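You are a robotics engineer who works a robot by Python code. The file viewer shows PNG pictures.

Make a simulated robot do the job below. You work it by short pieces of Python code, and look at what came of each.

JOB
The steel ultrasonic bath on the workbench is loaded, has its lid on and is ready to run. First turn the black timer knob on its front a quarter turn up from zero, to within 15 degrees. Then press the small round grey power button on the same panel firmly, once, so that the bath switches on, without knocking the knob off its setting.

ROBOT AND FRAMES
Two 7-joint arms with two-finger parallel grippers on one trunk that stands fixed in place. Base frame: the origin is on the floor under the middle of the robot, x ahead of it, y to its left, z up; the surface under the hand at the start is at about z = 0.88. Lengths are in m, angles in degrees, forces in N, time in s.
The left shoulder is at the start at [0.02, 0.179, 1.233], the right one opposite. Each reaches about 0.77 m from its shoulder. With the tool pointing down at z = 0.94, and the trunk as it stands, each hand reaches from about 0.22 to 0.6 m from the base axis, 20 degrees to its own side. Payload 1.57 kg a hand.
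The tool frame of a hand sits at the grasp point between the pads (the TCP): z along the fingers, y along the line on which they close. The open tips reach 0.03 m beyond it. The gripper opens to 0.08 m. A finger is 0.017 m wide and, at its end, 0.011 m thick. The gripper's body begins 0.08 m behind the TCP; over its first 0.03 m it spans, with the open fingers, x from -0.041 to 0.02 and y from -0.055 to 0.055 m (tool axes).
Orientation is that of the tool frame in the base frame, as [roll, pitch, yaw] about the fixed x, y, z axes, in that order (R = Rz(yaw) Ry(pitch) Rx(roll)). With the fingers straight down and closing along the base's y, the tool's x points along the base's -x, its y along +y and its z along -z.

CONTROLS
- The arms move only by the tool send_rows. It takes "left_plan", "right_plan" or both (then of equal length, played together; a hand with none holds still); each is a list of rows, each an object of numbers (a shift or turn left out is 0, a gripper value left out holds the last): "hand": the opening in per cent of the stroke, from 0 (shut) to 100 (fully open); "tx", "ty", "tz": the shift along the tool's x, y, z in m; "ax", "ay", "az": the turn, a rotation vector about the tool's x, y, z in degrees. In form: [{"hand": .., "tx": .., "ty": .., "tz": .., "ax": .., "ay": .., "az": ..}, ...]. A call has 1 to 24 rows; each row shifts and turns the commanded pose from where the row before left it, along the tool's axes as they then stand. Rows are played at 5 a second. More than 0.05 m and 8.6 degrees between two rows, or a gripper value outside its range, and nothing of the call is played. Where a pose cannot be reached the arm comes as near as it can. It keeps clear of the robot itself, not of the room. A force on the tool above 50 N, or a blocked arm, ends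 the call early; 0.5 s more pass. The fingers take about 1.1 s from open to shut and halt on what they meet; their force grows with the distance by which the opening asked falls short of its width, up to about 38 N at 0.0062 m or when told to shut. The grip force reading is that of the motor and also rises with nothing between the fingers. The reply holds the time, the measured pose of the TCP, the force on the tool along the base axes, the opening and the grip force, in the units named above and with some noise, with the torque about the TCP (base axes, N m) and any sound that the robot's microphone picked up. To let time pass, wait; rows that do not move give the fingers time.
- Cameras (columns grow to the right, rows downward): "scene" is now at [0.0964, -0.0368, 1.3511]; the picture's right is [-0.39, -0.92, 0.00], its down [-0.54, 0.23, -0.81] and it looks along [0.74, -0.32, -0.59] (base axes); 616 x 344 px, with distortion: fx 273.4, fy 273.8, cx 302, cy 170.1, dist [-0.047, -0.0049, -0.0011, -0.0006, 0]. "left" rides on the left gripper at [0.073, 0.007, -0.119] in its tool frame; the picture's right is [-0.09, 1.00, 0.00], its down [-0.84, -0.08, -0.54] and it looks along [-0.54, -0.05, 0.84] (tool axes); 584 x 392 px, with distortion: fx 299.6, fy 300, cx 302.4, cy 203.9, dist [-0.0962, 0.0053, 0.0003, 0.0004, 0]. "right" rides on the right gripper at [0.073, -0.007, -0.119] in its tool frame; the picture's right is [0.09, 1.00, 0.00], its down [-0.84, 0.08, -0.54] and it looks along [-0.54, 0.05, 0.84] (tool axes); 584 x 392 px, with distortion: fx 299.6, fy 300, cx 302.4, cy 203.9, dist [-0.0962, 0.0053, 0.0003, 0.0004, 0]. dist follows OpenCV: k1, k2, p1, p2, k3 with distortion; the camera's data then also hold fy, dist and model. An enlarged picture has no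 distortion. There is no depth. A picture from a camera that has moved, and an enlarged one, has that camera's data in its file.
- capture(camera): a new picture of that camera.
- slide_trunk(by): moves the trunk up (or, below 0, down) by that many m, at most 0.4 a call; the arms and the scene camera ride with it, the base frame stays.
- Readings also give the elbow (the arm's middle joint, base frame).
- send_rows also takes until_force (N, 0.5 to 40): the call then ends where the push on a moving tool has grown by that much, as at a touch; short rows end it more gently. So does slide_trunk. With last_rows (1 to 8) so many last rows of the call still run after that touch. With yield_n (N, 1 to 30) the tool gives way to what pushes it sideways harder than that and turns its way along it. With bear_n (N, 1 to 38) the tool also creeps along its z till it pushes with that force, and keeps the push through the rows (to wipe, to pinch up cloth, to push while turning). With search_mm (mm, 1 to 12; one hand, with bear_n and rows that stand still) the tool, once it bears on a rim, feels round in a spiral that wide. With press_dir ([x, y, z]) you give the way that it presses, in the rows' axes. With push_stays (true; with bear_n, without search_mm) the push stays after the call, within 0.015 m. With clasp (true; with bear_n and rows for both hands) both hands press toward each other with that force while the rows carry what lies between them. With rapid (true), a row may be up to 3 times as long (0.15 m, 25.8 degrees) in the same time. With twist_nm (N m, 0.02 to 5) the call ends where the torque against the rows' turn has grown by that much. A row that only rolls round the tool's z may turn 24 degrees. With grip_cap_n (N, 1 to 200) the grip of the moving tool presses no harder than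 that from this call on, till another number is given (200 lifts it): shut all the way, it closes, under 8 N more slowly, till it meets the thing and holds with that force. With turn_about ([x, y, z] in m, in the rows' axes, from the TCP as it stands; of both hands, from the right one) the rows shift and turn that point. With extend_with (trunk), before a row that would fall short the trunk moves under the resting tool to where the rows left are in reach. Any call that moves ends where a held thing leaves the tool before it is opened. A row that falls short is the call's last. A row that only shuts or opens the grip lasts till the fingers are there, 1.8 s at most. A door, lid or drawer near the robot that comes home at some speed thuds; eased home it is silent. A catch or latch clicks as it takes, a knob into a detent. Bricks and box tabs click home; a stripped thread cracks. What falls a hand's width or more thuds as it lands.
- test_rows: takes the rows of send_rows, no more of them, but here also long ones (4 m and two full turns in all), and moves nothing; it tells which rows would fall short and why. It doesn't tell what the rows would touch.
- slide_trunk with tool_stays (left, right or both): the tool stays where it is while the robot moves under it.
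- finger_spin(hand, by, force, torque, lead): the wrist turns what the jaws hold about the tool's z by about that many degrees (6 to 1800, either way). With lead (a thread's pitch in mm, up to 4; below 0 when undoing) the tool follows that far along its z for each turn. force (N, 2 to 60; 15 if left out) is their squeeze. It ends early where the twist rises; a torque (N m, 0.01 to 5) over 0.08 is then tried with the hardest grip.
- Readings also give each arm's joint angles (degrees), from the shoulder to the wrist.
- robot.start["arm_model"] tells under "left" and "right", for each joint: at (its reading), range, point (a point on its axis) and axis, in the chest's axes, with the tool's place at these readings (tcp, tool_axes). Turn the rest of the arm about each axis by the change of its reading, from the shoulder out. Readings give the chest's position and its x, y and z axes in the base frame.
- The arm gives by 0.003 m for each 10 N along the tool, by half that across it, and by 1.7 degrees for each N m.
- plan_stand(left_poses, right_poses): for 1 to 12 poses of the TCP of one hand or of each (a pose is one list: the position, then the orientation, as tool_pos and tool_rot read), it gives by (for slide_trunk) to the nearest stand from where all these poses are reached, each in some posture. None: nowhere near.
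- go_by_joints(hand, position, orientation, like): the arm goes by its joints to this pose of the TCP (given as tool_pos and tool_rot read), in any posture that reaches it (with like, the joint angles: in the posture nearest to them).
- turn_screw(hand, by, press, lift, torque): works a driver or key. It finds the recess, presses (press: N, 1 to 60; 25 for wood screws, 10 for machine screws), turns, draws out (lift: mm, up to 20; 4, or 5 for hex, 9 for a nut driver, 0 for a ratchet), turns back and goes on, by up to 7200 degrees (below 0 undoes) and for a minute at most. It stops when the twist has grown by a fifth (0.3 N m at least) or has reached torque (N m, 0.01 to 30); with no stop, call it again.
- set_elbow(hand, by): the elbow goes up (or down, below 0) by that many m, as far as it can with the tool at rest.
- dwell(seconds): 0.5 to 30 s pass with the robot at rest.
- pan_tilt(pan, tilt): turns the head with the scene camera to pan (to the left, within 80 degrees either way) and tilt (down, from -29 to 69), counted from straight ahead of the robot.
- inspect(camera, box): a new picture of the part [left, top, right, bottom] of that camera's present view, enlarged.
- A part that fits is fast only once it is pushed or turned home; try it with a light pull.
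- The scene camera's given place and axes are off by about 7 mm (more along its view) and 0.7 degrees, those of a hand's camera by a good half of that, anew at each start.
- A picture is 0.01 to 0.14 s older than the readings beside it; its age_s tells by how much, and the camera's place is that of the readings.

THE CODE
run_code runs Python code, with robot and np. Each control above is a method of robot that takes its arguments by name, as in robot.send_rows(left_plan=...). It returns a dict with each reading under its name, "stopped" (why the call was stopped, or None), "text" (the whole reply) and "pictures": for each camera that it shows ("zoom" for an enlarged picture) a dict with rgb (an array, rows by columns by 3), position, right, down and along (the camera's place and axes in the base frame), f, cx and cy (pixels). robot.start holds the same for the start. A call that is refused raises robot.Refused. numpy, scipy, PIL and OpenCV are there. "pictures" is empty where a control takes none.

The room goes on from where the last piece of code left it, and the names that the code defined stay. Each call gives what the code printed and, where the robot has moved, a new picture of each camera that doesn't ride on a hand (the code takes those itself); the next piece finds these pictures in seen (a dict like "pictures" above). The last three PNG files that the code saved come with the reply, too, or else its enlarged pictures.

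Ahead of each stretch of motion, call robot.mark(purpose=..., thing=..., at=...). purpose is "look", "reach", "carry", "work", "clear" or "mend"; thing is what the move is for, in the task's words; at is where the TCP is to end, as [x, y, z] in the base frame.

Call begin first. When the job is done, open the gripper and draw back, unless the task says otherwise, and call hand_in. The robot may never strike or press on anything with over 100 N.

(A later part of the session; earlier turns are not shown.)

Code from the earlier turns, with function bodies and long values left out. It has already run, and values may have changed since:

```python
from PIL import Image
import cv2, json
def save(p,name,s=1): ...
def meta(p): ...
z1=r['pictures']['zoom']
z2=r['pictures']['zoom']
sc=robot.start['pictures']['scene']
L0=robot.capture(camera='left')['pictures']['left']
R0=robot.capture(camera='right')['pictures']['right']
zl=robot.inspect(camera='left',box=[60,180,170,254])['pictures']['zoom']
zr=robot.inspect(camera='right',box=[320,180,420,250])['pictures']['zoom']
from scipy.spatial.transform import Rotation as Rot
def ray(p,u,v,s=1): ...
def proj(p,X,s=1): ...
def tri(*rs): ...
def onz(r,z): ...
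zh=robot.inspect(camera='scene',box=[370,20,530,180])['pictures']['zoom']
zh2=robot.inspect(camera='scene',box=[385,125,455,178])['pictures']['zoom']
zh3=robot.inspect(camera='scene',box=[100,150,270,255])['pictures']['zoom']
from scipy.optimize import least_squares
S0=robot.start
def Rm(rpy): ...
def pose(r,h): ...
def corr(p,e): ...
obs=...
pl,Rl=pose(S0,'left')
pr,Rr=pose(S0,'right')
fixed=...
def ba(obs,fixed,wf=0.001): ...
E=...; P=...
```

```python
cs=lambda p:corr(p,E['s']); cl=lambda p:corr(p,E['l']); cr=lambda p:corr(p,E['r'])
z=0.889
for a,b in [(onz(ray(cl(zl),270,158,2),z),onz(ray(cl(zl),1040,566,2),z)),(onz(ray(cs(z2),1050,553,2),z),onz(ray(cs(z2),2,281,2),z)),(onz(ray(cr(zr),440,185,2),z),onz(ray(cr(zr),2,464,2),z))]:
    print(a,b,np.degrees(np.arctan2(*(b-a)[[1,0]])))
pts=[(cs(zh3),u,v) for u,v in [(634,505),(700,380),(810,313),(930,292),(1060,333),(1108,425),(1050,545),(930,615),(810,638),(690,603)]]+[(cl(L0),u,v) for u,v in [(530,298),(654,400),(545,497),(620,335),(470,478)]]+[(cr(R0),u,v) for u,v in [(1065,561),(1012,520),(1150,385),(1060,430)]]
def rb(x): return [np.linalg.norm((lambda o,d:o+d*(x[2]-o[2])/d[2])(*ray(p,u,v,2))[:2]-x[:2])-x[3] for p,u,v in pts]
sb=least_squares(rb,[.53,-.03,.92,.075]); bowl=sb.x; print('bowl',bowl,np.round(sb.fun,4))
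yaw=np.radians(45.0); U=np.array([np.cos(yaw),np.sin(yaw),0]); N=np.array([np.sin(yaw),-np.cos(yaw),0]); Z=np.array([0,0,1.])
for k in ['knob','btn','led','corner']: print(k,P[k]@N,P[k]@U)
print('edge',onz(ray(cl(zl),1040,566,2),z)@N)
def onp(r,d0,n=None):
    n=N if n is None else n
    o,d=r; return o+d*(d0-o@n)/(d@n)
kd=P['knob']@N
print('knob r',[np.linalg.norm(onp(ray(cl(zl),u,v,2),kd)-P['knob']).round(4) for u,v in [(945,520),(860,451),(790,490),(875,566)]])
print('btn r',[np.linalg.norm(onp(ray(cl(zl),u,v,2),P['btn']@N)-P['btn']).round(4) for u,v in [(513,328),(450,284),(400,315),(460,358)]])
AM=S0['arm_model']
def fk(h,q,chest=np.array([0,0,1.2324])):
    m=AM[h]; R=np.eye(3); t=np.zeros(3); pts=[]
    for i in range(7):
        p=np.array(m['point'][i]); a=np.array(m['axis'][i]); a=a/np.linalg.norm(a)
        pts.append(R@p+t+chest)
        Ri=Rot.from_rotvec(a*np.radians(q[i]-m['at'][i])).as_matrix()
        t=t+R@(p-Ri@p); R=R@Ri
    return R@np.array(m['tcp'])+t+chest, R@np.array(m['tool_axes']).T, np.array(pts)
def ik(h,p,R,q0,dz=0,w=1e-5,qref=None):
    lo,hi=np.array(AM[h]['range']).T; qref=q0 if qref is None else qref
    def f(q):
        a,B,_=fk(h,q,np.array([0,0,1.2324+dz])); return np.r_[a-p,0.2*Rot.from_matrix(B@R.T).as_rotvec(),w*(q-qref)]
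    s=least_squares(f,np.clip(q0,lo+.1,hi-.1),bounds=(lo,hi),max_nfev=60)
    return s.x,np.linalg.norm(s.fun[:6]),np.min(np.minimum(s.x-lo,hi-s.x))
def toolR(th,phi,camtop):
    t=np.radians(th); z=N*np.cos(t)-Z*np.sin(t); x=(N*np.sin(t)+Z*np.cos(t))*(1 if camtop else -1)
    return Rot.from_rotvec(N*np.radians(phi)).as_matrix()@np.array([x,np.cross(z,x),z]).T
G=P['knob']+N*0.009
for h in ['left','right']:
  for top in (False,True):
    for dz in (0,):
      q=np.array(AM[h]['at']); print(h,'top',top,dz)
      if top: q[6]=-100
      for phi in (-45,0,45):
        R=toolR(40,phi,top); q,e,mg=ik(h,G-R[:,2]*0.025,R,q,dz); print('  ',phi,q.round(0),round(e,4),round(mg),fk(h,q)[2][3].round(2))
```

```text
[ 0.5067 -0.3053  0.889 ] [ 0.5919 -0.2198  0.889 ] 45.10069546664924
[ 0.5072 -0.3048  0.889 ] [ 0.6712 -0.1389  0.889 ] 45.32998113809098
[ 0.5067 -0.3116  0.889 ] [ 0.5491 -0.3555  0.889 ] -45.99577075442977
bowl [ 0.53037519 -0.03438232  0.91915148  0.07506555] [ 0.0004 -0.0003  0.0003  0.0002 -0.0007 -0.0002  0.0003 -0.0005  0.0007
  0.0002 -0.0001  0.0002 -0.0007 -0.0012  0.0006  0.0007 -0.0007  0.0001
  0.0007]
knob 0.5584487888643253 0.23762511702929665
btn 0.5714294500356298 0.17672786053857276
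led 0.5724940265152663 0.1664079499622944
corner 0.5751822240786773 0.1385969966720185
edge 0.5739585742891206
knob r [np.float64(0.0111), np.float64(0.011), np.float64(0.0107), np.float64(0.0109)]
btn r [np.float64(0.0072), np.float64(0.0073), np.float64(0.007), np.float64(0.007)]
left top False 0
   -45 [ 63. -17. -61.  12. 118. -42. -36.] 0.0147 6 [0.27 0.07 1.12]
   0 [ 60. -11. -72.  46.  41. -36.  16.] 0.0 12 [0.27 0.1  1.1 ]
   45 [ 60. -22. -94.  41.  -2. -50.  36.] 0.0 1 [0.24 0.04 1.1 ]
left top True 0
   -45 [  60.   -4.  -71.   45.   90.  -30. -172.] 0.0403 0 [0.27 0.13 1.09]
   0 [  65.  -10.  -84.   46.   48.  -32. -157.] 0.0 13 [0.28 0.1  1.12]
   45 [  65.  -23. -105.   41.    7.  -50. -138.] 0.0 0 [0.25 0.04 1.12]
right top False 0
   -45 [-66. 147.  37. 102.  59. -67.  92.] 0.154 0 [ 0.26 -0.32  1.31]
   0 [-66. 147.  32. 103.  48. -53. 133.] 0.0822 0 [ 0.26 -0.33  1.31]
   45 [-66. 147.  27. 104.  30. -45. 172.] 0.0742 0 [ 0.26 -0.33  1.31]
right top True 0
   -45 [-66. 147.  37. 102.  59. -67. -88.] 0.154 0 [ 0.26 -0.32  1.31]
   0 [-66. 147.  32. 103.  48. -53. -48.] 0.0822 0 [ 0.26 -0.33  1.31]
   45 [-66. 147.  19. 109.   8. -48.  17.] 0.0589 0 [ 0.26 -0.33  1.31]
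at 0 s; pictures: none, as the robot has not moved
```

```python
import itertools
def boxpts(lo,hi,n=5): return np.array(list(itertools.product(*[np.linspace(a,b,n) for a,b in zip(lo,hi)])))
def cyl(r,z0,z1): return np.array([[r*np.cos(a),r*np.sin(a),z] for a in np.linspace(0,6.28,24) for z in np.linspace(z0,z1,6)])
# camera housing corners of the right hand, from the scene view
for u,v,y in [(746,390,.01),(700,338,.01),(760,290,.01),(808,345,.01),(843,328,-.024),(795,255,-.007)]:
    X=onp(ray(cs(zh),u,v,2),(pr+Rr[:,1]*y)@Rr[:,1],Rr[:,1]); print((Rr.T@(X-pr)).round(3))
def parts(w): return {'fing':np.vstack([boxpts([-.0085,-w/2-.011,0],[.0085,w/2+.011,.03]),boxpts([-.0085,-w/2-.02,-.08],[.0085,w/2+.02,0])]),'body':np.vstack([boxpts([-.041,-.055,-.115],[.02,.055,-.07]),cyl(.047,-.26,-.11)]),'cam':boxpts([.055,-.015,-.165],[.11,.03,-.105])}
def clear(p,R,w=.04):
    out={}
    for k,Q in parts(w).items():
        W=Q@R.T+p; dr=np.linalg.norm(W[:,:2]-bowl[:2],axis=1)-bowl[3]; dzz=W[:,2]-bowl[2]
        out[k]=(round((W[:,2].min()-.877)*1000),round(np.hypot(np.maximum(dr,0),np.maximum(dzz,0)).min()*1000),round((0.5745-(W@N).max())*1000))
    return out
for th in (35,40,45,50):
    for phi in (-45,-30,0,45,60):
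        R=toolR(th,phi,False); p=G-R[:,2]*.027; print(th,phi,clear(p,R))
        for dz in (0,-.06,-.12):
            q,e,mg=ik('left',p,R,np.array(AM['left']['at']),dz); print('      ',dz,q.round(0),round(e,4),round(mg),fk('left',q,np.array([0,0,1.2324+dz]))[2][3].round(2))
```

```text
[ 0.089  0.01  -0.12 ]
[ 0.068  0.01  -0.13 ]
[ 0.081  0.01  -0.149]
[ 0.1    0.01  -0.139]
[ 0.089 -0.024 -0.135]
[ 0.076 -0.007 -0.156]
35 -45 {'fing': (5, 14, 0), 'body': (22, 0, 63), 'cam': (2, 0, 147)}
       0 [ 61. -17. -58.  12. 120. -39. -41.] 0.0055 6 [0.27 0.07 1.12]
       -0.06 [ 60.  -8. -55.  38.  97. -39. -13.] 0.0 15 [0.27 0.12 1.04]
       -0.12 [ 64.  -3. -58.  49.  92. -40.   3.] 0.0 20 [0.29 0.14 1.  ]
35 -30 {'fing': (10, 24, 0), 'body': (39, 6, 63), 'cam': (6, 0, 147)}
       0 [ 58. -10. -63.  34.  92. -30. -19.] 0.0 13 [0.27 0.1  1.09]
       -0.06 [ 64.  -3. -70.  49.  84. -32.   3.] 0.0 20 [0.28 0.14 1.05]
       -0.12 [ 70.  -0. -70.  57.  80. -36.  15.] 0.0 23 [0.3  0.15 1.02]
35 0 {'fing': (24, 54, 0), 'body': (72, 37, 63), 'cam': (19, 8, 147)}
       0 [ 68.  -7. -96.  51.  41. -24.  41.] 0.0 16 [0.28 0.12 1.12]
       -0.06 [ 74.  -3. -93.  61.  44. -32.  41.] 0.0 20 [0.3  0.13 1.09]
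       -0.12 [ 80.  -2. -89.  66.  50. -39.  39.] 0.0 21 [0.31 0.14 1.06]
35 45 {'fing': (5, 88, 0), 'body': (22, 68, 63), 'cam': (12, 7, 147)}
       0 [  71.  -21. -119.   47.    9.  -48.   57.] 0.0 2 [0.26 0.05 1.13]
       -0.06 [  82.  -17. -118.   60.   17.  -53.   54.] 0.0 6 [0.29 0.07 1.12]
       -0.12 [  90.  -15. -114.   67.   25.  -57.   50.] 0.0 8 [0.29 0.08 1.1 ]
35 60 {'fing': (2, 96, 0), 'body': (5, 74, 63), 'cam': (13, 14, 147)}
       0 [ 55. -23. -97.  37. -21. -51.  38.] 0.0001 0 [0.23 0.04 1.08]
       -0.06 [  79.  -23. -125.   55.   12.  -60.   51.] 0.0 0 [0.27 0.04 1.11]
       -0.12 [  85.  -18. -115.   64.   14.  -64.   43.] 0.0 5 [0.29 0.06 1.08]
40 -45 {'fing': (5, 17, -1), 'body': (27, 0, 55), 'cam': (12, 0, 144)}
       0 [ 63. -17. -60.  12. 117. -42. -36.] 0.0136 6 [0.27 0.07 1.12]
       -0.06 [ 66. -13. -53.  22. 103. -47. -21.] 0.0 10 [0.28 0.09 1.07]
       -0.12 [ 68.  -7. -56.  39.  96. -47.  -3.] 0.0 16 [0.29 0.12 1.02]
40 -30 {'fing': (10, 31, -1), 'body': (46, 12, 55), 'cam': (19, 2, 144)}
       0 [ 63. -15. -61.  21.  96. -37. -26.] 0.0 8 [0.27 0.08 1.12]
       -0.06 [ 66.  -7. -67.  42.  88. -39.  -3.] 0.0 16 [0.29 0.12 1.07]
       -0.12 [ 72.  -4. -68.  50.  85. -43.   8.] 0.0 19 [0.3  0.13 1.03]
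40 0 {'fing': (25, 61, -1), 'body': (80, 45, 55), 'cam': (34, 8, 144)}
       0 [ 71.  -9. -97.  47.  54. -28.  31.] 0.0 14 [0.29 0.1  1.14]
       -0.06 [ 77.  -6. -93.  57.  55. -36.  33.] 0.0 17 [0.3  0.12 1.11]
       -0.12 [ 82.  -4. -88.  62.  58. -43.  32.] 0.0 19 [0.31 0.13 1.07]
40 45 {'fing': (5, 93, -1), 'body': (27, 80, 55), 'cam': (23, 21, 144)}
       0 [  68.  -23. -111.   42.   11.  -50.   46.] 0.0 0 [0.25 0.04 1.13]
       -0.06 [  81.  -20. -114.   56.   23.  -56.   47.] 0.0 3 [0.28 0.06 1.12]
       -0.12 [  90.  -18. -112.   63.   31.  -59.   45.] 0.0 5 [0.29 0.06 1.1 ]
40 60 {'fing': (2, 102, -1), 'body': (9, 87, 55), 'cam': (20, 29, 144)}
       0 [ 53. -23. -90.  40. -21. -54.  31.] 0.0095 0 [0.23 0.04 1.08]
       -0.06 [  70.  -23. -108.   49.    4.  -63.   36.] 0.0 0 [0.26 0.04 1.08]
       -0.12 [  84.  -22. -113.   59.   19.  -67.   39.] 0.0001 1 [0.28 0.05 1.08]
45 -45 {'fing': (5, 22, -1), 'body': (33, 2, 47), 'cam': (23, 0, 139)}
       0 [ 66. -16. -67.  12. 120. -45. -32.] 0.0226 7 [0.27 0.07 1.13]
       -0.06 [ 72. -17. -66.  12. 118. -50. -26.] 0.0086 6 [0.28 0.07 1.1 ]
       -0.12 [ 75. -15. -55.  18. 104. -55. -16.] 0.0001 8 [0.29 0.08 1.06]
45 -30 {'fing': (10, 38, -1), 'body': (53, 20, 47), 'cam': (31, 0, 139)}
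       0 [ 68. -19. -68.  12. 106. -41. -29.] 0.007 4 [0.27 0.06 1.14]
       -0.06 [ 70. -12. -65.  30.  92. -46. -10.] 0.0 11 [0.29 0.09 1.09]
       -0.12 [ 75.  -8. -66.  39.  90. -49.   1.] 0.0 15 [0.3  0.11 1.05]
45 0 {'fing': (25, 68, -1), 'body': (87, 53, 47), 'cam': (49, 10, 139)}
       0 [ 72. -13. -94.  41.  64. -33.  20.] 0.0 10 [0.28 0.09 1.14]
       -0.06 [ 78.  -9. -91.  51.  63. -41.  25.] 0.0 14 [0.3  0.1  1.11]
       -0.12 [ 84.  -8. -87.  55.  66. -47.  25.] 0.0 15 [0.3  0.11 1.08]
45 45 {'fing': (5, 98, -1), 'body': (33, 92, 47), 'cam': (33, 36, 139)}
       0 [ 60. -23. -90.  41.  -0. -54.  30.] 0.0067 0 [0.24 0.04 1.1 ]
       -0.06 [  77.  -23. -108.   49.   24.  -60.   38.] 0.0 0 [0.27 0.04 1.11]
       -0.12 [  91.  -22. -113.   57.   39.  -61.   41.] 0.0 1 [0.28 0.04 1.11]
45 60 {'fing': (2, 106, -1), 'body': (13, 99, 47), 'cam': (28, 44, 139)}
       0 [ 54. -23. -90.  41. -17. -58.  28.] 0.0201 0 [0.23 0.04 1.08]
       -0.06 [ 62. -23. -90.  48.  -8. -66.  24.] 0.0086 0 [0.25 0.04 1.05]
       -0.12 [ 70. -23. -90.  53.   1. -72.  21.] 0.0017 0 [0.26 0.04 1.03]
50 -45 {'fing': (6, 28, -1), 'body': (38, 8, 38), 'cam': (33, 0, 134)}
       0 [ 67. -17. -68.  12. 117. -48. -28.] 0.0325 6 [0.27 0.07 1.14]
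       -0.06 [ 73. -17. -69.  12. 119. -53. -23.] 0.0196 6 [0.28 0.07 1.1 ]
       -0.12 [ 80. -17. -71.  12. 121. -58. -18.] 0.0114 6 [0.29 0.07 1.07]
50 -30 {'fing': (11, 45, -1), 'body': (59, 27, 38), 'cam': (44, 2, 134)}
       0 [ 69. -20. -71.  12. 105. -44. -25.] 0.0165 3 [0.27 0.06 1.15]
       -0.06 [ 76. -20. -73.  12. 108. -50. -21.] 0.0053 3 [0.28 0.06 1.12]
       -0.12 [ 80. -17. -64.  19.  97. -56. -11.] 0.0001 6 [0.29 0.07 1.08]
50 0 {'fing': (25, 74, -1), 'body': (94, 62, 38), 'cam': (63, 23, 134)}
       0 [ 73. -18. -91.  31.  71. -39.   9.] 0.0 5 [0.28 0.06 1.15]
       -0.06 [ 79. -14. -89.  43.  70. -46.  16.] 0.0 9 [0.29 0.08 1.12]
       -0.12 [ 85. -12. -85.  47.  71. -52.  17.] 0.0 11 [0.3  0.09 1.09]
50 45 {'fing': (6, 102, -1), 'body': (38, 104, 38), 'cam': (44, 51, 134)}
       0 [ 61. -23. -90.  42.   4. -58.  28.] 0.0175 0 [0.24 0.04 1.11]
       -0.06 [ 69. -23. -90.  48.  13. -65.  26.] 0.0085 0 [0.26 0.04 1.08]
       -0.12 [ 78. -23. -90.  51.  22. -70.  24.] 0.0035 0 [0.27 0.04 1.06]
50 60 {'fing': (2, 109, -1), 'body': (16, 111, 38), 'cam': (35, 59, 134)}
       0 [ 55. -23. -90.  43. -13. -62.  26.] 0.0313 0 [0.23 0.04 1.09]
       -0.06 [ 63. -23. -90.  49.  -5. -69.  22.] 0.0209 0 [0.25 0.04 1.05]
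       -0.12 [ 71. -23. -90.  54.   4. -75.  20.] 0.0146 0 [0.26 0.04 1.03]
at 0 s; pictures: none, as the robot has not moved
```

```python
camR=Rot.from_euler('y',-32.7,degrees=True).as_matrix()
def parts(w,sy=1): return {'fing':np.vstack([boxpts([-.0085,-w/2-.011,0],[.0085,w/2+.011,.03],2),boxpts([-.0085,-w/2-.016,-.08],[.0085,w/2+.016,0],2)]),
 'body':np.vstack([boxpts([-.02,-.046,-.115],[.02,.046,-.08],4),boxpts([-.041,-.03,-.115],[0,.03,-.08],3),cyl(.042,-.15,-.115),cyl(.04,-.25,-.15)]),
 'cam':boxpts([-.017,-.017,-.026],[.017,.017,0],3)@camR.T+[.073,.007*sy,-.119]}
im=cv2.resize(zh['rgb'],None,fx=2,fy=2)
for k,Q in parts(.08,-1).items():
    for X in Q@Rr.T+pr: cv2.circle(im,tuple(int(a) for a in proj(cs(zh),X,2)),2,{'fing':(255,0,0),'body':(255,255,0),'cam':(0,255,255)}[k],-1)
Image.fromarray(im).save('ov.png')
for top in (False,True):
  for th in (30,35,40,45):
    for phi in (-45,-40,-35,-30,50,55,60):
        R=toolR(th,phi,top); p=G-R[:,2]*.029; print(top,th,phi,clear(p,R,.034))
rng=np.random.default_rng(0)
for h in ('left','right'):
  lo,hi=np.array(AM[h]['range']).T
  for dz in (0,-.1):
   for phi in (-35,10,55):
    R=toolR(40,phi,True); p=G-R[:,2]*.029; sols=[]
    for i in range(8):
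        q,e,mg=ik(h,p,R,rng.uniform(lo,hi),dz,qref=(lo+hi)/2)
        if e<.001 and not any(np.abs(q-s).max()<15 for s in sols): sols.append(q); print(h,dz,phi,q.round(0),round(mg),fk(h,q,np.array([0,0,1.2324+dz]))[2][3].round(2))
```

```text
False 30 -45 {'fing': (8, 14, 2), 'body': (27, 0, 81), 'cam': (11, 1, 171)}
False 30 -40 {'fing': (9, 16, 2), 'body': (32, 0, 81), 'cam': (12, 2, 171)}
False 30 -35 {'fing': (10, 19, 2), 'body': (37, 0, 81), 'cam': (13, 2, 171)}
False 30 -30 {'fing': (12, 23, 2), 'body': (42, 5, 81), 'cam': (15, 4, 171)}
False 30 50 {'fing': (6, 84, 2), 'body': (22, 65, 81), 'cam': (21, 18, 171)}
False 30 55 {'fing': (6, 87, 2), 'body': (17, 67, 81), 'cam': (21, 20, 171)}
False 30 60 {'fing': (5, 90, 2), 'body': (12, 69, 81), 'cam': (21, 22, 171)}
False 35 -45 {'fing': (8, 16, 1), 'body': (33, 0, 73), 'cam': (22, 3, 169)}
False 35 -40 {'fing': (9, 20, 1), 'body': (39, 2, 73), 'cam': (24, 4, 169)}
False 35 -35 {'fing': (11, 24, 1), 'body': (44, 8, 73), 'cam': (26, 4, 169)}
False 35 -30 {'fing': (12, 29, 1), 'body': (50, 12, 73), 'cam': (28, 5, 169)}
False 35 50 {'fing': (7, 94, 1), 'body': (27, 78, 73), 'cam': (31, 32, 169)}
False 35 55 {'fing': (6, 97, 1), 'body': (22, 80, 73), 'cam': (29, 34, 169)}
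False 35 60 {'fing': (5, 99, 1), 'body': (16, 82, 73), 'cam': (28, 37, 169)}
False 40 -45 {'fing': (8, 20, 1), 'body': (39, 2, 64), 'cam': (32, 2, 165)}
False 40 -40 {'fing': (10, 25, 1), 'body': (45, 9, 64), 'cam': (35, 5, 165)}
False 40 -35 {'fing': (11, 30, 1), 'body': (51, 13, 64), 'cam': (38, 5, 165)}
False 40 -30 {'fing': (13, 36, 1), 'body': (57, 18, 64), 'cam': (40, 6, 165)}
False 40 50 {'fing': (7, 101, 1), 'body': (33, 90, 64), 'cam': (40, 46, 165)}
False 40 55 {'fing': (6, 103, 1), 'body': (27, 92, 64), 'cam': (38, 49, 165)}
False 40 60 {'fing': (5, 105, 1), 'body': (21, 94, 64), 'cam': (36, 51, 165)}
False 45 -45 {'fing': (8, 26, 0), 'body': (45, 9, 55), 'cam': (42, 0, 160)}
False 45 -40 {'fing': (10, 31, 0), 'body': (52, 14, 55), 'cam': (45, 3, 160)}
False 45 -35 {'fing': (11, 37, 0), 'body': (58, 20, 55), 'cam': (49, 7, 160)}
False 45 -30 {'fing': (13, 43, 0), 'body': (64, 26, 55), 'cam': (53, 10, 160)}
False 45 50 {'fing': (7, 103, 0), 'body': (38, 102, 55), 'cam': (49, 60, 160)}
False 45 55 {'fing': (6, 105, 0), 'body': (31, 105, 55), 'cam': (46, 63, 160)}
False 45 60 {'fing': (5, 107, 0), 'body': (25, 107, 55), 'cam': (43, 65, 160)}
True 30 -45 {'fing': (8, 14, 2), 'body': (25, 0, 91), 'cam': (117, 75, 84)}
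True 30 -40 {'fing': (9, 16, 2), 'body': (28, 0, 91), 'cam': (126, 84, 84)}
True 30 -35 {'fing': (10, 19, 2), 'body': (31, 0, 91), 'cam': (133, 91, 84)}
True 30 -30 {'fing': (12, 23, 2), 'body': (34, 5, 91), 'cam': (140, 98, 84)}
True 30 50 {'fing': (6, 84, 2), 'body': (22, 53, 91), 'cam': (98, 162, 84)}
True 30 55 {'fing': (6, 87, 2), 'body': (17, 55, 91), 'cam': (88, 164, 84)}
True 30 60 {'fing': (5, 90, 2), 'body': (12, 58, 91), 'cam': (77, 166, 84)}
True 35 -45 {'fing': (8, 16, 1), 'body': (32, 0, 85), 'cam': (124, 82, 71)}
True 35 -40 {'fing': (9, 20, 1), 'body': (36, 2, 85), 'cam': (132, 90, 71)}
True 35 -35 {'fing': (11, 24, 1), 'body': (39, 6, 85), 'cam': (140, 98, 71)}
True 35 -30 {'fing': (12, 29, 1), 'body': (43, 10, 85), 'cam': (148, 106, 71)}
True 35 50 {'fing': (7, 94, 1), 'body': (27, 62, 85), 'cam': (103, 173, 71)}
True 35 55 {'fing': (6, 97, 1), 'body': (22, 65, 85), 'cam': (93, 176, 71)}
True 35 60 {'fing': (5, 99, 1), 'body': (16, 68, 85), 'cam': (81, 178, 71)}
True 40 -45 {'fing': (8, 20, 1), 'body': (39, 2, 78), 'cam': (129, 88, 57)}
True 40 -40 {'fing': (10, 25, 1), 'body': (43, 9, 78), 'cam': (138, 97, 57)}
True 40 -35 {'fing': (11, 30, 1), 'body': (47, 13, 78), 'cam': (147, 106, 57)}
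True 40 -30 {'fing': (13, 36, 1), 'body': (51, 17, 78), 'cam': (154, 113, 57)}
True 40 50 {'fing': (7, 101, 1), 'body': (33, 73, 78), 'cam': (108, 184, 57)}
True 40 55 {'fing': (6, 103, 1), 'body': (27, 75, 78), 'cam': (97, 187, 57)}
True 40 60 {'fing': (5, 105, 1), 'body': (21, 78, 78), 'cam': (85, 189, 57)}
True 45 -45 {'fing': (8, 26, 0), 'body': (45, 9, 70), 'cam': (134, 95, 43)}
True 45 -40 {'fing': (10, 31, 0), 'body': (51, 14, 70), 'cam': (144, 104, 43)}
True 45 -35 {'fing': (11, 37, 0), 'body': (55, 18, 70), 'cam': (152, 113, 43)}
True 45 -30 {'fing': (13, 43, 0), 'body': (60, 22, 70), 'cam': (160, 121, 43)}
True 45 50 {'fing': (7, 103, 0), 'body': (38, 83, 70), 'cam': (113, 195, 43)}
True 45 55 {'fing': (6, 105, 0), 'body': (31, 85, 70), 'cam': (101, 197, 43)}
True 45 60 {'fing': (5, 107, 0), 'body': (25, 88, 70), 'cam': (89, 200, 43)}
left 0 10 [  60.  -11.  -76.   51. -152.   41.   24.] 12 [0.27 0.1  1.1 ]
left -0.1 -35 [ 77.  -3. -87.  45. -65.  33.  -2.] 20 [0.3  0.14 1.07]
left -0.1 10 [  74.   -7.  -81.   63. -140.   51.   30.] 16 [0.3  0.12 1.06]
left -0.1 10 [  76.   -6.  -84.   63.   42.  -49. -148.] 17 [0.3  0.12 1.07]
left -0.1 55 [  80.  -20. -108.   59. -164.   65.   38.] 0 [0.28 0.06 1.08]
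left -0.1 55 [ 48. -23. -60.  59. 153.  62.   2.] 0 [0.22 0.04 0.97]
right 0 -35 [  77.    5. -115.   45. -133.   92.   82.] 23 [ 0.3  -0.18  1.16]
right 0 -35 [  57.    4.  -61.   45.   -7. -100. -118.] 15 [ 0.27 -0.18  1.09]
right 0 -35 [ 46. -23.  18.  45.  94.  76.  40.] 0 [ 0.24 -0.07  1.06]
right 0 10 [ 24.  -5.  -6.  89. 145.  75.  53.] 18 [ 0.16 -0.15  0.98]
right 0 10 [ 26. -23.  15.  89. 132.  61.  38.] 0 [ 0.16 -0.07  1.  ]
right 0 10 [  62.   35.  -82.   89. -164.   85.  111.] 0 [ 0.25 -0.32  1.11]
right 0 55 [  8.  11.  -7.  99. 164.  42.  91.] 0 [ 0.09 -0.23  0.95]
right 0 55 [ 22.  38. -42.  99. -19. -53. -47.] 45 [ 0.13 -0.34  1.02]
right 0 55 [ 37.  47. -66.  99. -18. -57. -29.] 45 [ 0.16 -0.37  1.07]
right -0.1 -35 [ 48. -23.   9.  61. 102.  87.  24.] 0 [ 0.24 -0.07  0.97]
right -0.1 -35 [  69.   12.  -70.   61.    9. -113. -120.] 2 [ 0.29 -0.21  1.04]
right -0.1 -35 [  89.   12. -111.   61. -130.  102.   79.] 13 [ 0.31 -0.21  1.12]
right -0.1 10 [  68.   37.  -74.   98. -158.   96.  102.] 6 [ 0.25 -0.33  1.05]
right -0.1 10 [ 34. -23.  11.  98. 132.  77.  30.] 0 [ 0.19 -0.07  0.92]
right -0.1 10 [ 61.  35. -64.  98.  17. -98. -84.] 17 [ 0.25 -0.33  1.02]
right -0.1 55 [ 40.  50. -55. 113.  -3. -66. -45.] 31 [ 0.16 -0.39  0.99]
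right -0.1 55 [ 23.  36. -29. 113.  -6. -65. -67.] 31 [ 0.14 -0.34  0.92]
at 0 s; pictures: ov.png
```

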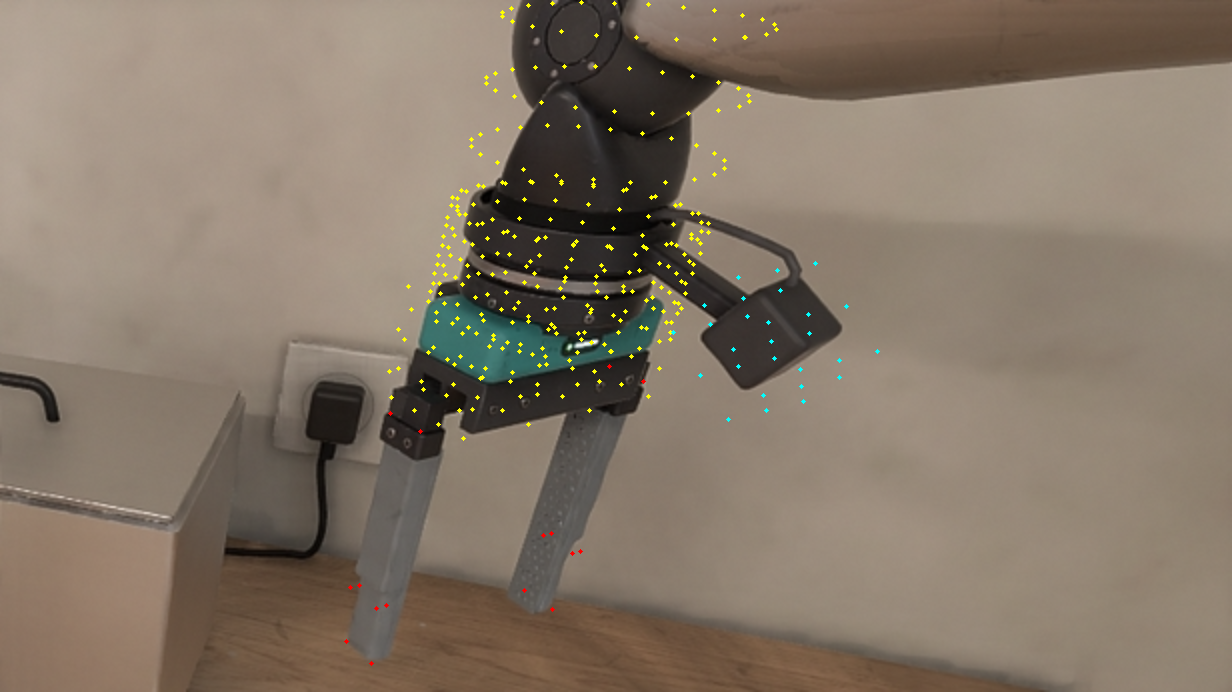

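```python
zc=robot.inspect(camera='scene',box=[60,50,200,150])['pictures']['zoom']
zd=robot.inspect(camera='scene',box=[440,58,520,112])['pictures']['zoom']
def camaxes(p,R): return R.T@np.array([p['right'],p['down'],p['along']]).T
CL=camaxes(L0,Rl); CR=camaxes(R0,Rr)
def housing(C,sy,a=.014,z0=-.028,z1=-.003,n=2): return boxpts([-a,-a,z0],[a,a,z1],n)@C.T+[.073,.007*sy,-.119]
for nm,p,C,sy,pp,RR in (('hl.png',zc,CL,1,pl,Rl),('hr.png',zd,CR,-1,pr,Rr)):
    im=cv2.resize(p['rgb'],None,fx=2,fy=2); Q=housing(C,sy)@RR.T+pp; uv=[tuple(int(a) for a in proj(cs(p),X,2)) for X in Q]
    for i in range(8):
        for b in (1,2,4):
            if not i&b: cv2.line(im,uv[i],uv[i|b],(0,255,255),1)
    Image.fromarray(im).save(nm)
def pz(p,R): return [float(a) for a in np.r_[p,Rot.from_matrix(R).as_euler('xyz',degrees=True)]]
for th in (38,42,46):
  for p0 in (-40,-35,-30):
    ps=[pz(G-toolR(th,f,False)[:,2]*.03,toolR(th,f,False)) for f in (p0,p0+45,p0+90)]
    r=robot.plan_stand(left_poses=ps); print(th,p0,r['text'][:200])
```

```text
38 -40 by: -0.2
38 -35 by: -0.2
38 -30 by: -0.2
42 -40 by: None
42 -35 by: None
42 -30 by: -0.2
46 -40 by: None
46 -35 by: None
46 -30 by: None
at 0 s; pictures: scene, hl.png, hr.png
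```

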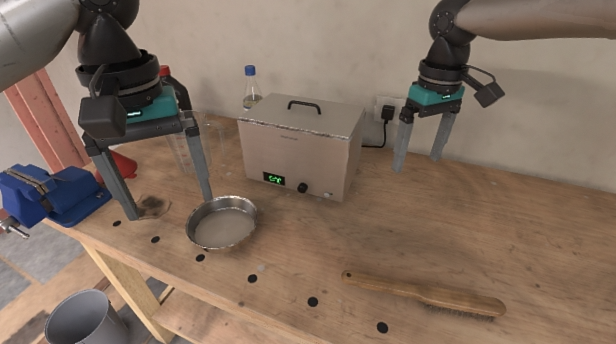

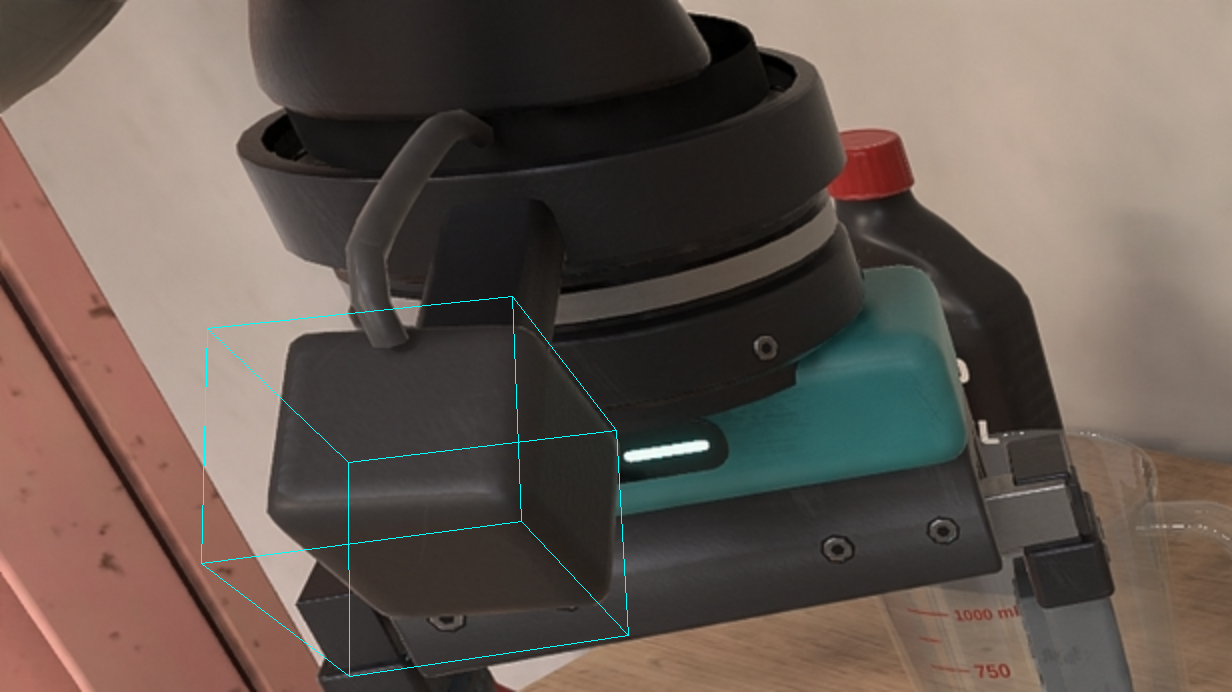

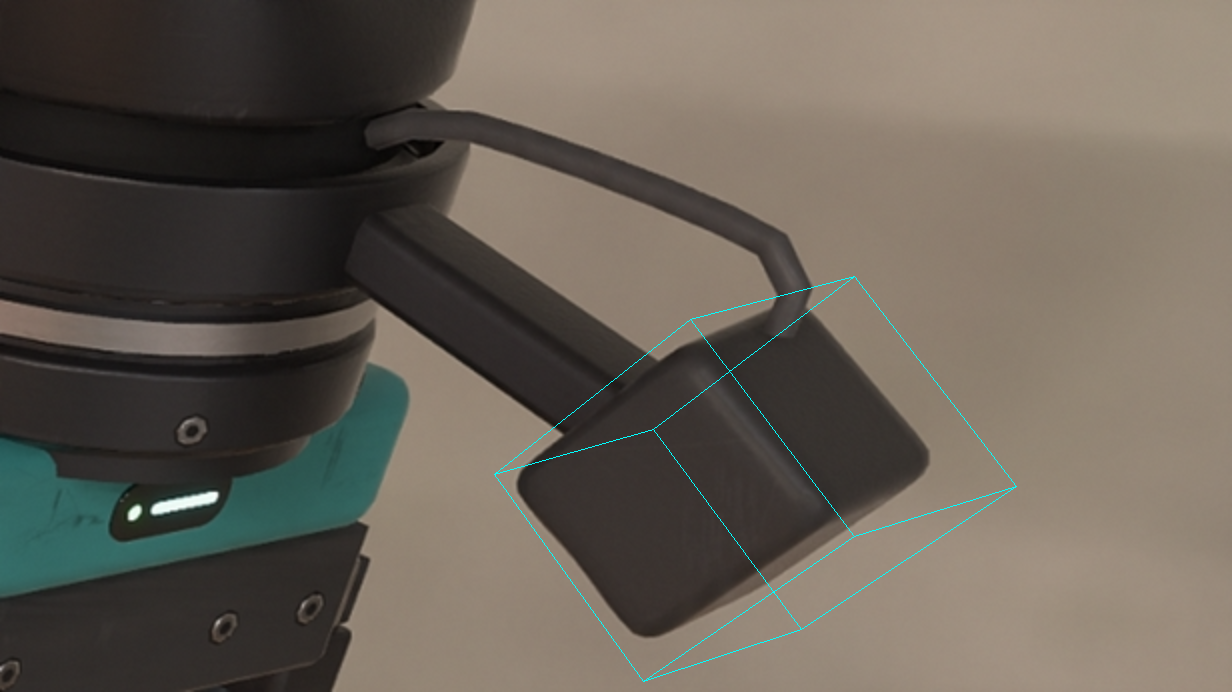

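```python
for h,top in (('right',True),('right',False),('left',False),('left',True)):
  for th in (35,42):
    out=[]
    for f in (-35,10,55):
        R=toolR(th,f,top); out.append(robot.plan_stand(**{h+'_poses':[pz(G-R[:,2]*.03,R)]}).get('by'))
    print(h,top,th,out)
def rows_from(p,R,path,hands=None):
    rows=[]
    for i,(p2,R2) in enumerate(path):
        t=R.T@(p2-p); a=Rot.from_matrix(R.T@R2).as_rotvec(degrees=True)
        row=dict(tx=t[0],ty=t[1],tz=t[2],ax=a[0],ay=a[1],az=a[2])
        if hands is not None and hands[i] is not None: row['hand']=hands[i]
        rows.append({k:float(v) for k,v in row.items()}); p,R=p2,R2
    return rows
for h,top,(p,R) in (('right',True,(pr,Rr)),('right',False,(pr,Rr)),('left',False,(pl,Rl))):
    th=40; Ra=toolR(th,-35,top)
    path=[(G-Ra[:,2]*.03-N*.06+Z*.04,Ra)]+[(G-toolR(th,f,top)[:,2]*.03,toolR(th,f,top)) for f in range(-35,56,15)]
    print(h,top,robot.test_rows(**{h+'_plan':rows_from(p,R,path)})['text'])
```

```text
right True 35 [-0.2, 0.0, 0.0]
right True 42 [-0.2, 0.0, 0.0]
right False 35 [-0.2, 0.0, 0.0]
right False 42 [-0.2, 0.0, 0.0]
left False 35 [-0.2, -0.2, -0.2]
left False 42 [None, -0.1, -0.2]
left True 35 [-0.2, -0.2, -0.2]
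left True 42 [None, -0.1, -0.2]
right True right hand would fall short: row 1, 2, 3, 4, 5, 6, 7, 8 (row 1: joint 1, 2 at its end (1 is at the shoulder); short by 0.173 m and 96.0 degrees; another posture of the arm reaches the last pose; with extend_with the robot looks for a place from which the rows are in reach)
right False right hand would fall short: row 1, 2, 3, 4, 5, 6, 7, 8 (row 1: joint 1, 2 at its end (1 is at the shoulder); short by 0.112 m and 26.0 degrees; another posture of the arm reaches the last pose; with extend_with the robot looks for a place from which the rows are in reach)
left False left hand would fall short: row 8 (row 8: the arm would meet the robot's body; short by 0.002 m and 7.0 degrees; the last pose is in reach with the trunk moved by -0.1 m; with extend_with the robot looks for a place from which the rows are in reach)
at 0 s; pictures: scene
```

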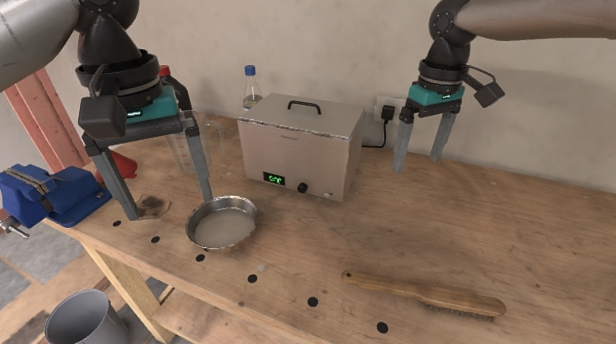

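```python
robot.mark(purpose='reach',thing='black timer knob',at=[float(a) for a in pl+[0,0,-.12]])
r=robot.slide_trunk(by=-0.12); print(r['text']); last=r
p,R=pose(r,'left')
for th,f0 in ((40,-35),(42,-33),(44,-33),(42,-28)):
    Ra=toolR(th,f0,False)
    path=[(G-Ra[:,2]*.03-N*.04+Z*.03,Ra)]+[(G-toolR(th,f,False)[:,2]*.03,toolR(th,f,False)) for f in list(range(f0,f0+91,10))+[f0+95]]
    print(th,f0,robot.test_rows(left_plan=rows_from(p,R,path))['text'])
z3=robot.inspect(camera='scene',box=[255,118,355,172])['pictures']['zoom']; save(z3,'z3.png',2)
L1=robot.capture(camera='left')['pictures']['left']; R1=robot.capture(camera='right')['pictures']['right']; save(L1,'L1.png',2); save(R1,'R1.png',2)
for k in ('knob','btn','led','mark'): print(k,proj(cs(z3),P[k],2))
```

```text
time: 2.0
left_tool_pos: [0.4005, 0.0227, 1.0068]
left_tool_rot: [-179.9, 0.0, -180.0]
left_wrist_force: [-0.8, -0.9, -0.4]
left_wrist_torque: [-0.06, 0.01, 0.02]
left_grip_width: 0.0799
left_grasp_force: 0.0
left_joint angles: [92.5, 21.3, -73.1, 93.9, 93.6, -107.5, 73.6]
left_elbow: [0.3011, 0.2583, 1.1321]
right_tool_pos: [0.3966, -0.3897, 0.9602]
right_tool_rot: [180.0, 0.2, -179.9]
right_wrist_force: [0.1, 0.1, 0.1]
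right_wrist_torque: [-0.04, -0.01, -0.02]
right_grip_width: 0.0804
right_grasp_force: 0.0
right_joint angles: [-35.6, 120.9, 23.6, 90.7, 115.4, -74.9, 13.0]
right_elbow: [0.1331, -0.4237, 1.2257]
trunk travel left (down, up): [-0.166, 0.404]
chest position: [0.0008, -0.0003, 1.1134]
chest axes: [[1.0, 0.0, 0.0], [0.0, 1.0, 0.0], [0.0, 0.0, 1.0]]
head pan, tilt: [-23.1, 36.2]
40 -35 every row is in reach
42 -33 every row is in reach
44 -33 every row is in reach
42 -28 every row is in reach
knob [563.65849188 378.33764376]
btn [916.20931352 445.11065108]
led [976.94295292 429.2250644 ]
mark [559.0653862  349.82090291]
at 2 s; pictures: scene, z3.png, L1.png, R1.png
```

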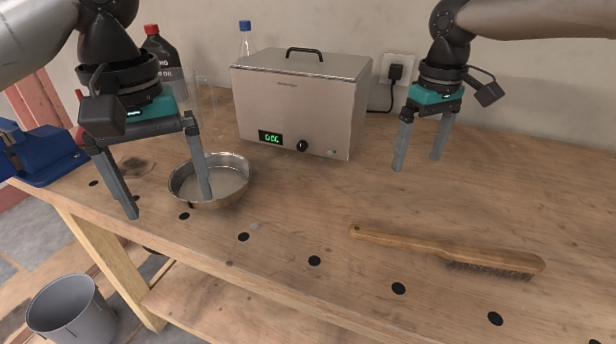

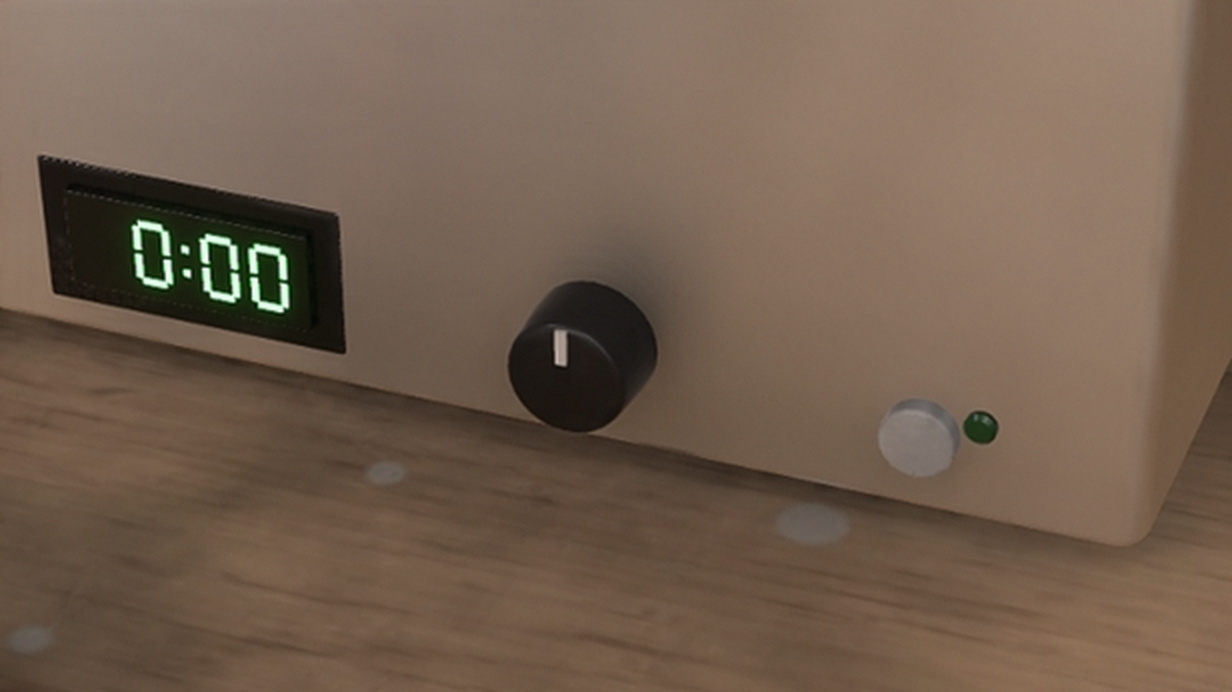

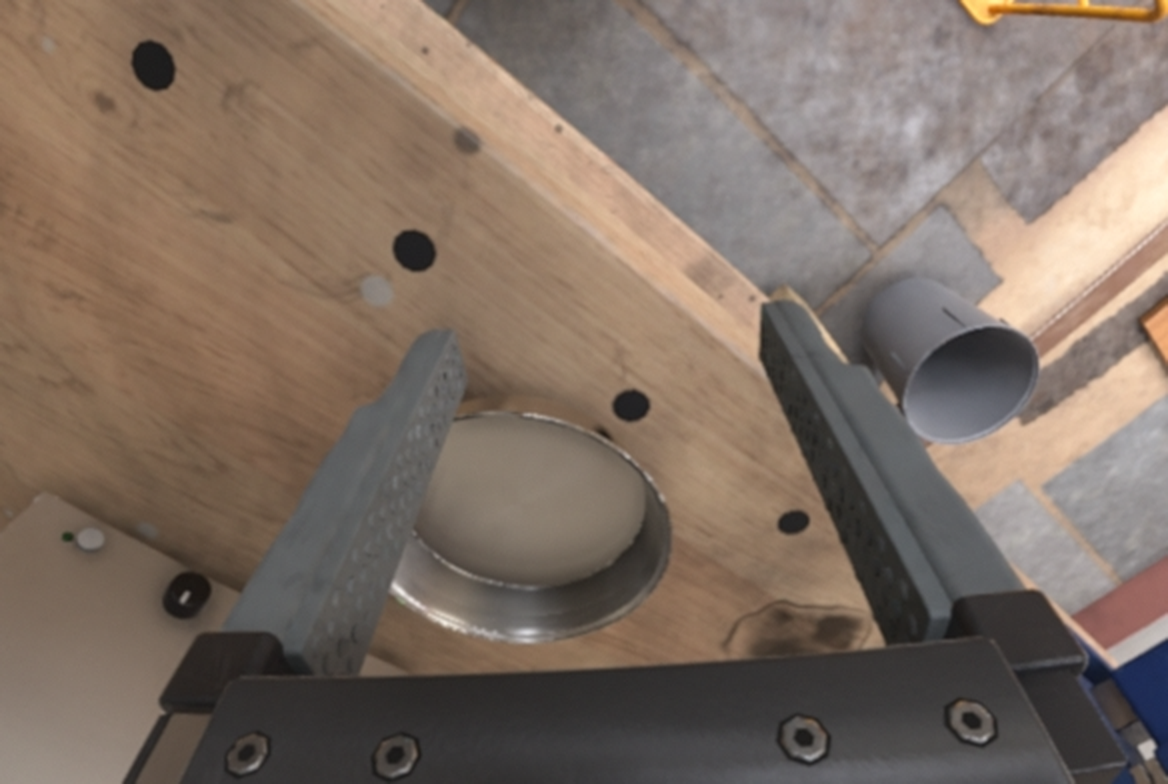

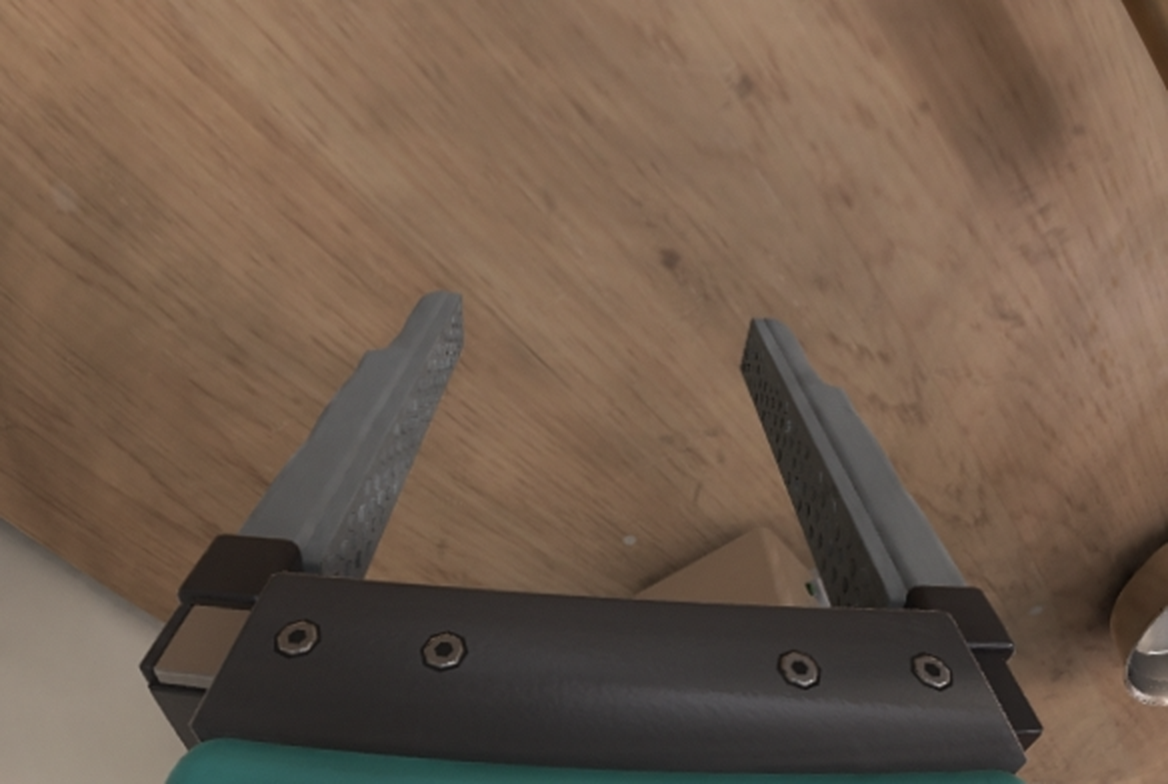

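```python
zl1=robot.inspect(camera='left',box=[15,245,120,315])['pictures']['zoom']; save(zl1,'zl1.png',2)
def parts(w): return {'fing':np.vstack([boxpts([-.0085,-w/2-.011,0],[.0085,w/2+.011,.03],3),boxpts([-.0085,-w/2-.016,-.08],[.0085,w/2+.016,0],5)]),
 'body':np.vstack([boxpts([-.02,-.046,-.115],[.02,.046,-.08],5),boxpts([-.041,-.03,-.115],[0,.03,-.08],3),cyl(.04,-.15,-.115),cyl(.04,-.25,-.15)]),
 'cam':np.vstack([housing(CL,1,.013,n=5),boxpts([.035,-.004,-.15],[.07,.012,-.13],4)])}
def ease(s): return s*s*(3-2*s)
def interp(p,R,p2,R2,n,bump=np.zeros(3),f=ease):
    rv=Rot.from_matrix(R2@R.T).as_rotvec()
    return [(p+(p2-p)*s+bump*4*s*(1-s),Rot.from_rotvec(rv*s).as_matrix()@R) for s in f(np.arange(1,n+1)/n)]
TH,F0=44,-32
def gpose(K,f,a0=.007,r0=-.004,th=None):
    R=toolR(TH if th is None else th,f,False); rad=Rot.from_rotvec(N*np.radians(f)).apply(Z)
    return K+N*a0+rad*r0-R[:,2]*.03,R
pg,Rg=gpose(P['knob'],F0)
pre=pg-N*.03+Z*.018
p,R=pose(last,'left')
path=interp(p,R,pre,Rg,14,Z*.012)
for a,B in path: print(a.round(3),clear(a,B,.06))
for f in range(F0,F0+91,10): print(f,clear(*gpose(P['knob'],f),.031))
rows=rows_from(p,R,path,list(np.linspace(100,47,10)[1:])+[None]*5)
print(max(np.linalg.norm([w['ax'],w['ay'],w['az']]) for w in rows),robot.test_rows(left_plan=rows)['text'])
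```

```text
[0.402 0.02  1.007] {'fing': (99, 73, 265), 'body': (209, 169, 255), 'cam': (243, 238, 328)}
[0.408 0.011 1.006] {'fing': (97, 71, 256), 'body': (206, 169, 248), 'cam': (240, 235, 323)}
[ 0.417 -0.002  1.004] {'fing': (93, 64, 242), 'body': (201, 166, 237), 'cam': (234, 229, 316)}
[ 0.428 -0.019  1.002] {'fing': (88, 54, 221), 'body': (194, 160, 223), 'cam': (224, 220, 306)}
[ 0.44  -0.039  0.998] {'fing': (82, 42, 198), 'body': (184, 150, 208), 'cam': (212, 206, 295)}
[ 0.454 -0.061  0.993] {'fing': (74, 32, 172), 'body': (173, 135, 191), 'cam': (197, 185, 281)}
[ 0.469 -0.083  0.987] {'fing': (66, 24, 147), 'body': (159, 117, 173), 'cam': (179, 161, 266)}
[ 0.484 -0.106  0.979] {'fing': (57, 15, 122), 'body': (143, 101, 156), 'cam': (159, 135, 250)}
[ 0.498 -0.127  0.971] {'fing': (49, 7, 98), 'body': (127, 85, 139), 'cam': (138, 108, 234)}
[ 0.51  -0.147  0.963] {'fing': (40, 17, 77), 'body': (112, 70, 124), 'cam': (117, 83, 217)}
[ 0.521 -0.164  0.955] {'fing': (32, 23, 59), 'body': (98, 56, 110), 'cam': (99, 60, 202)}
[ 0.53  -0.177  0.948] {'fing': (26, 26, 45), 'body': (86, 44, 99), 'cam': (84, 43, 190)}
[ 0.536 -0.186  0.944] {'fing': (22, 26, 36), 'body': (79, 36, 92), 'cam': (74, 32, 181)}
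[ 0.538 -0.189  0.942] {'fing': (21, 27, 33), 'body': (76, 34, 90), 'cam': (70, 29, 178)}
-32 {'fing': (10, 37, 3), 'body': (58, 19, 60), 'cam': (52, 10, 148)}
-22 {'fing': (14, 48, 3), 'body': (70, 30, 60), 'cam': (58, 17, 148)}
-12 {'fing': (18, 57, 3), 'body': (80, 42, 60), 'cam': (64, 24, 148)}
-2 {'fing': (22, 65, 3), 'body': (89, 52, 60), 'cam': (67, 30, 148)}
8 {'fing': (19, 73, 3), 'body': (84, 62, 60), 'cam': (66, 37, 148)}
18 {'fing': (15, 79, 3), 'body': (74, 72, 60), 'cam': (64, 43, 148)}
28 {'fing': (12, 86, 3), 'body': (63, 80, 60), 'cam': (61, 49, 148)}
38 {'fing': (9, 91, 3), 'body': (50, 88, 60), 'cam': (57, 54, 148)}
48 {'fing': (7, 96, 3), 'body': (38, 95, 60), 'cam': (52, 59, 148)}
58 {'fing': (5, 101, 3), 'body': (25, 101, 60), 'cam': (47, 64, 148)}
6.553292527303809 every row is in reach
at 2 s; pictures: scene, zl1.png
```

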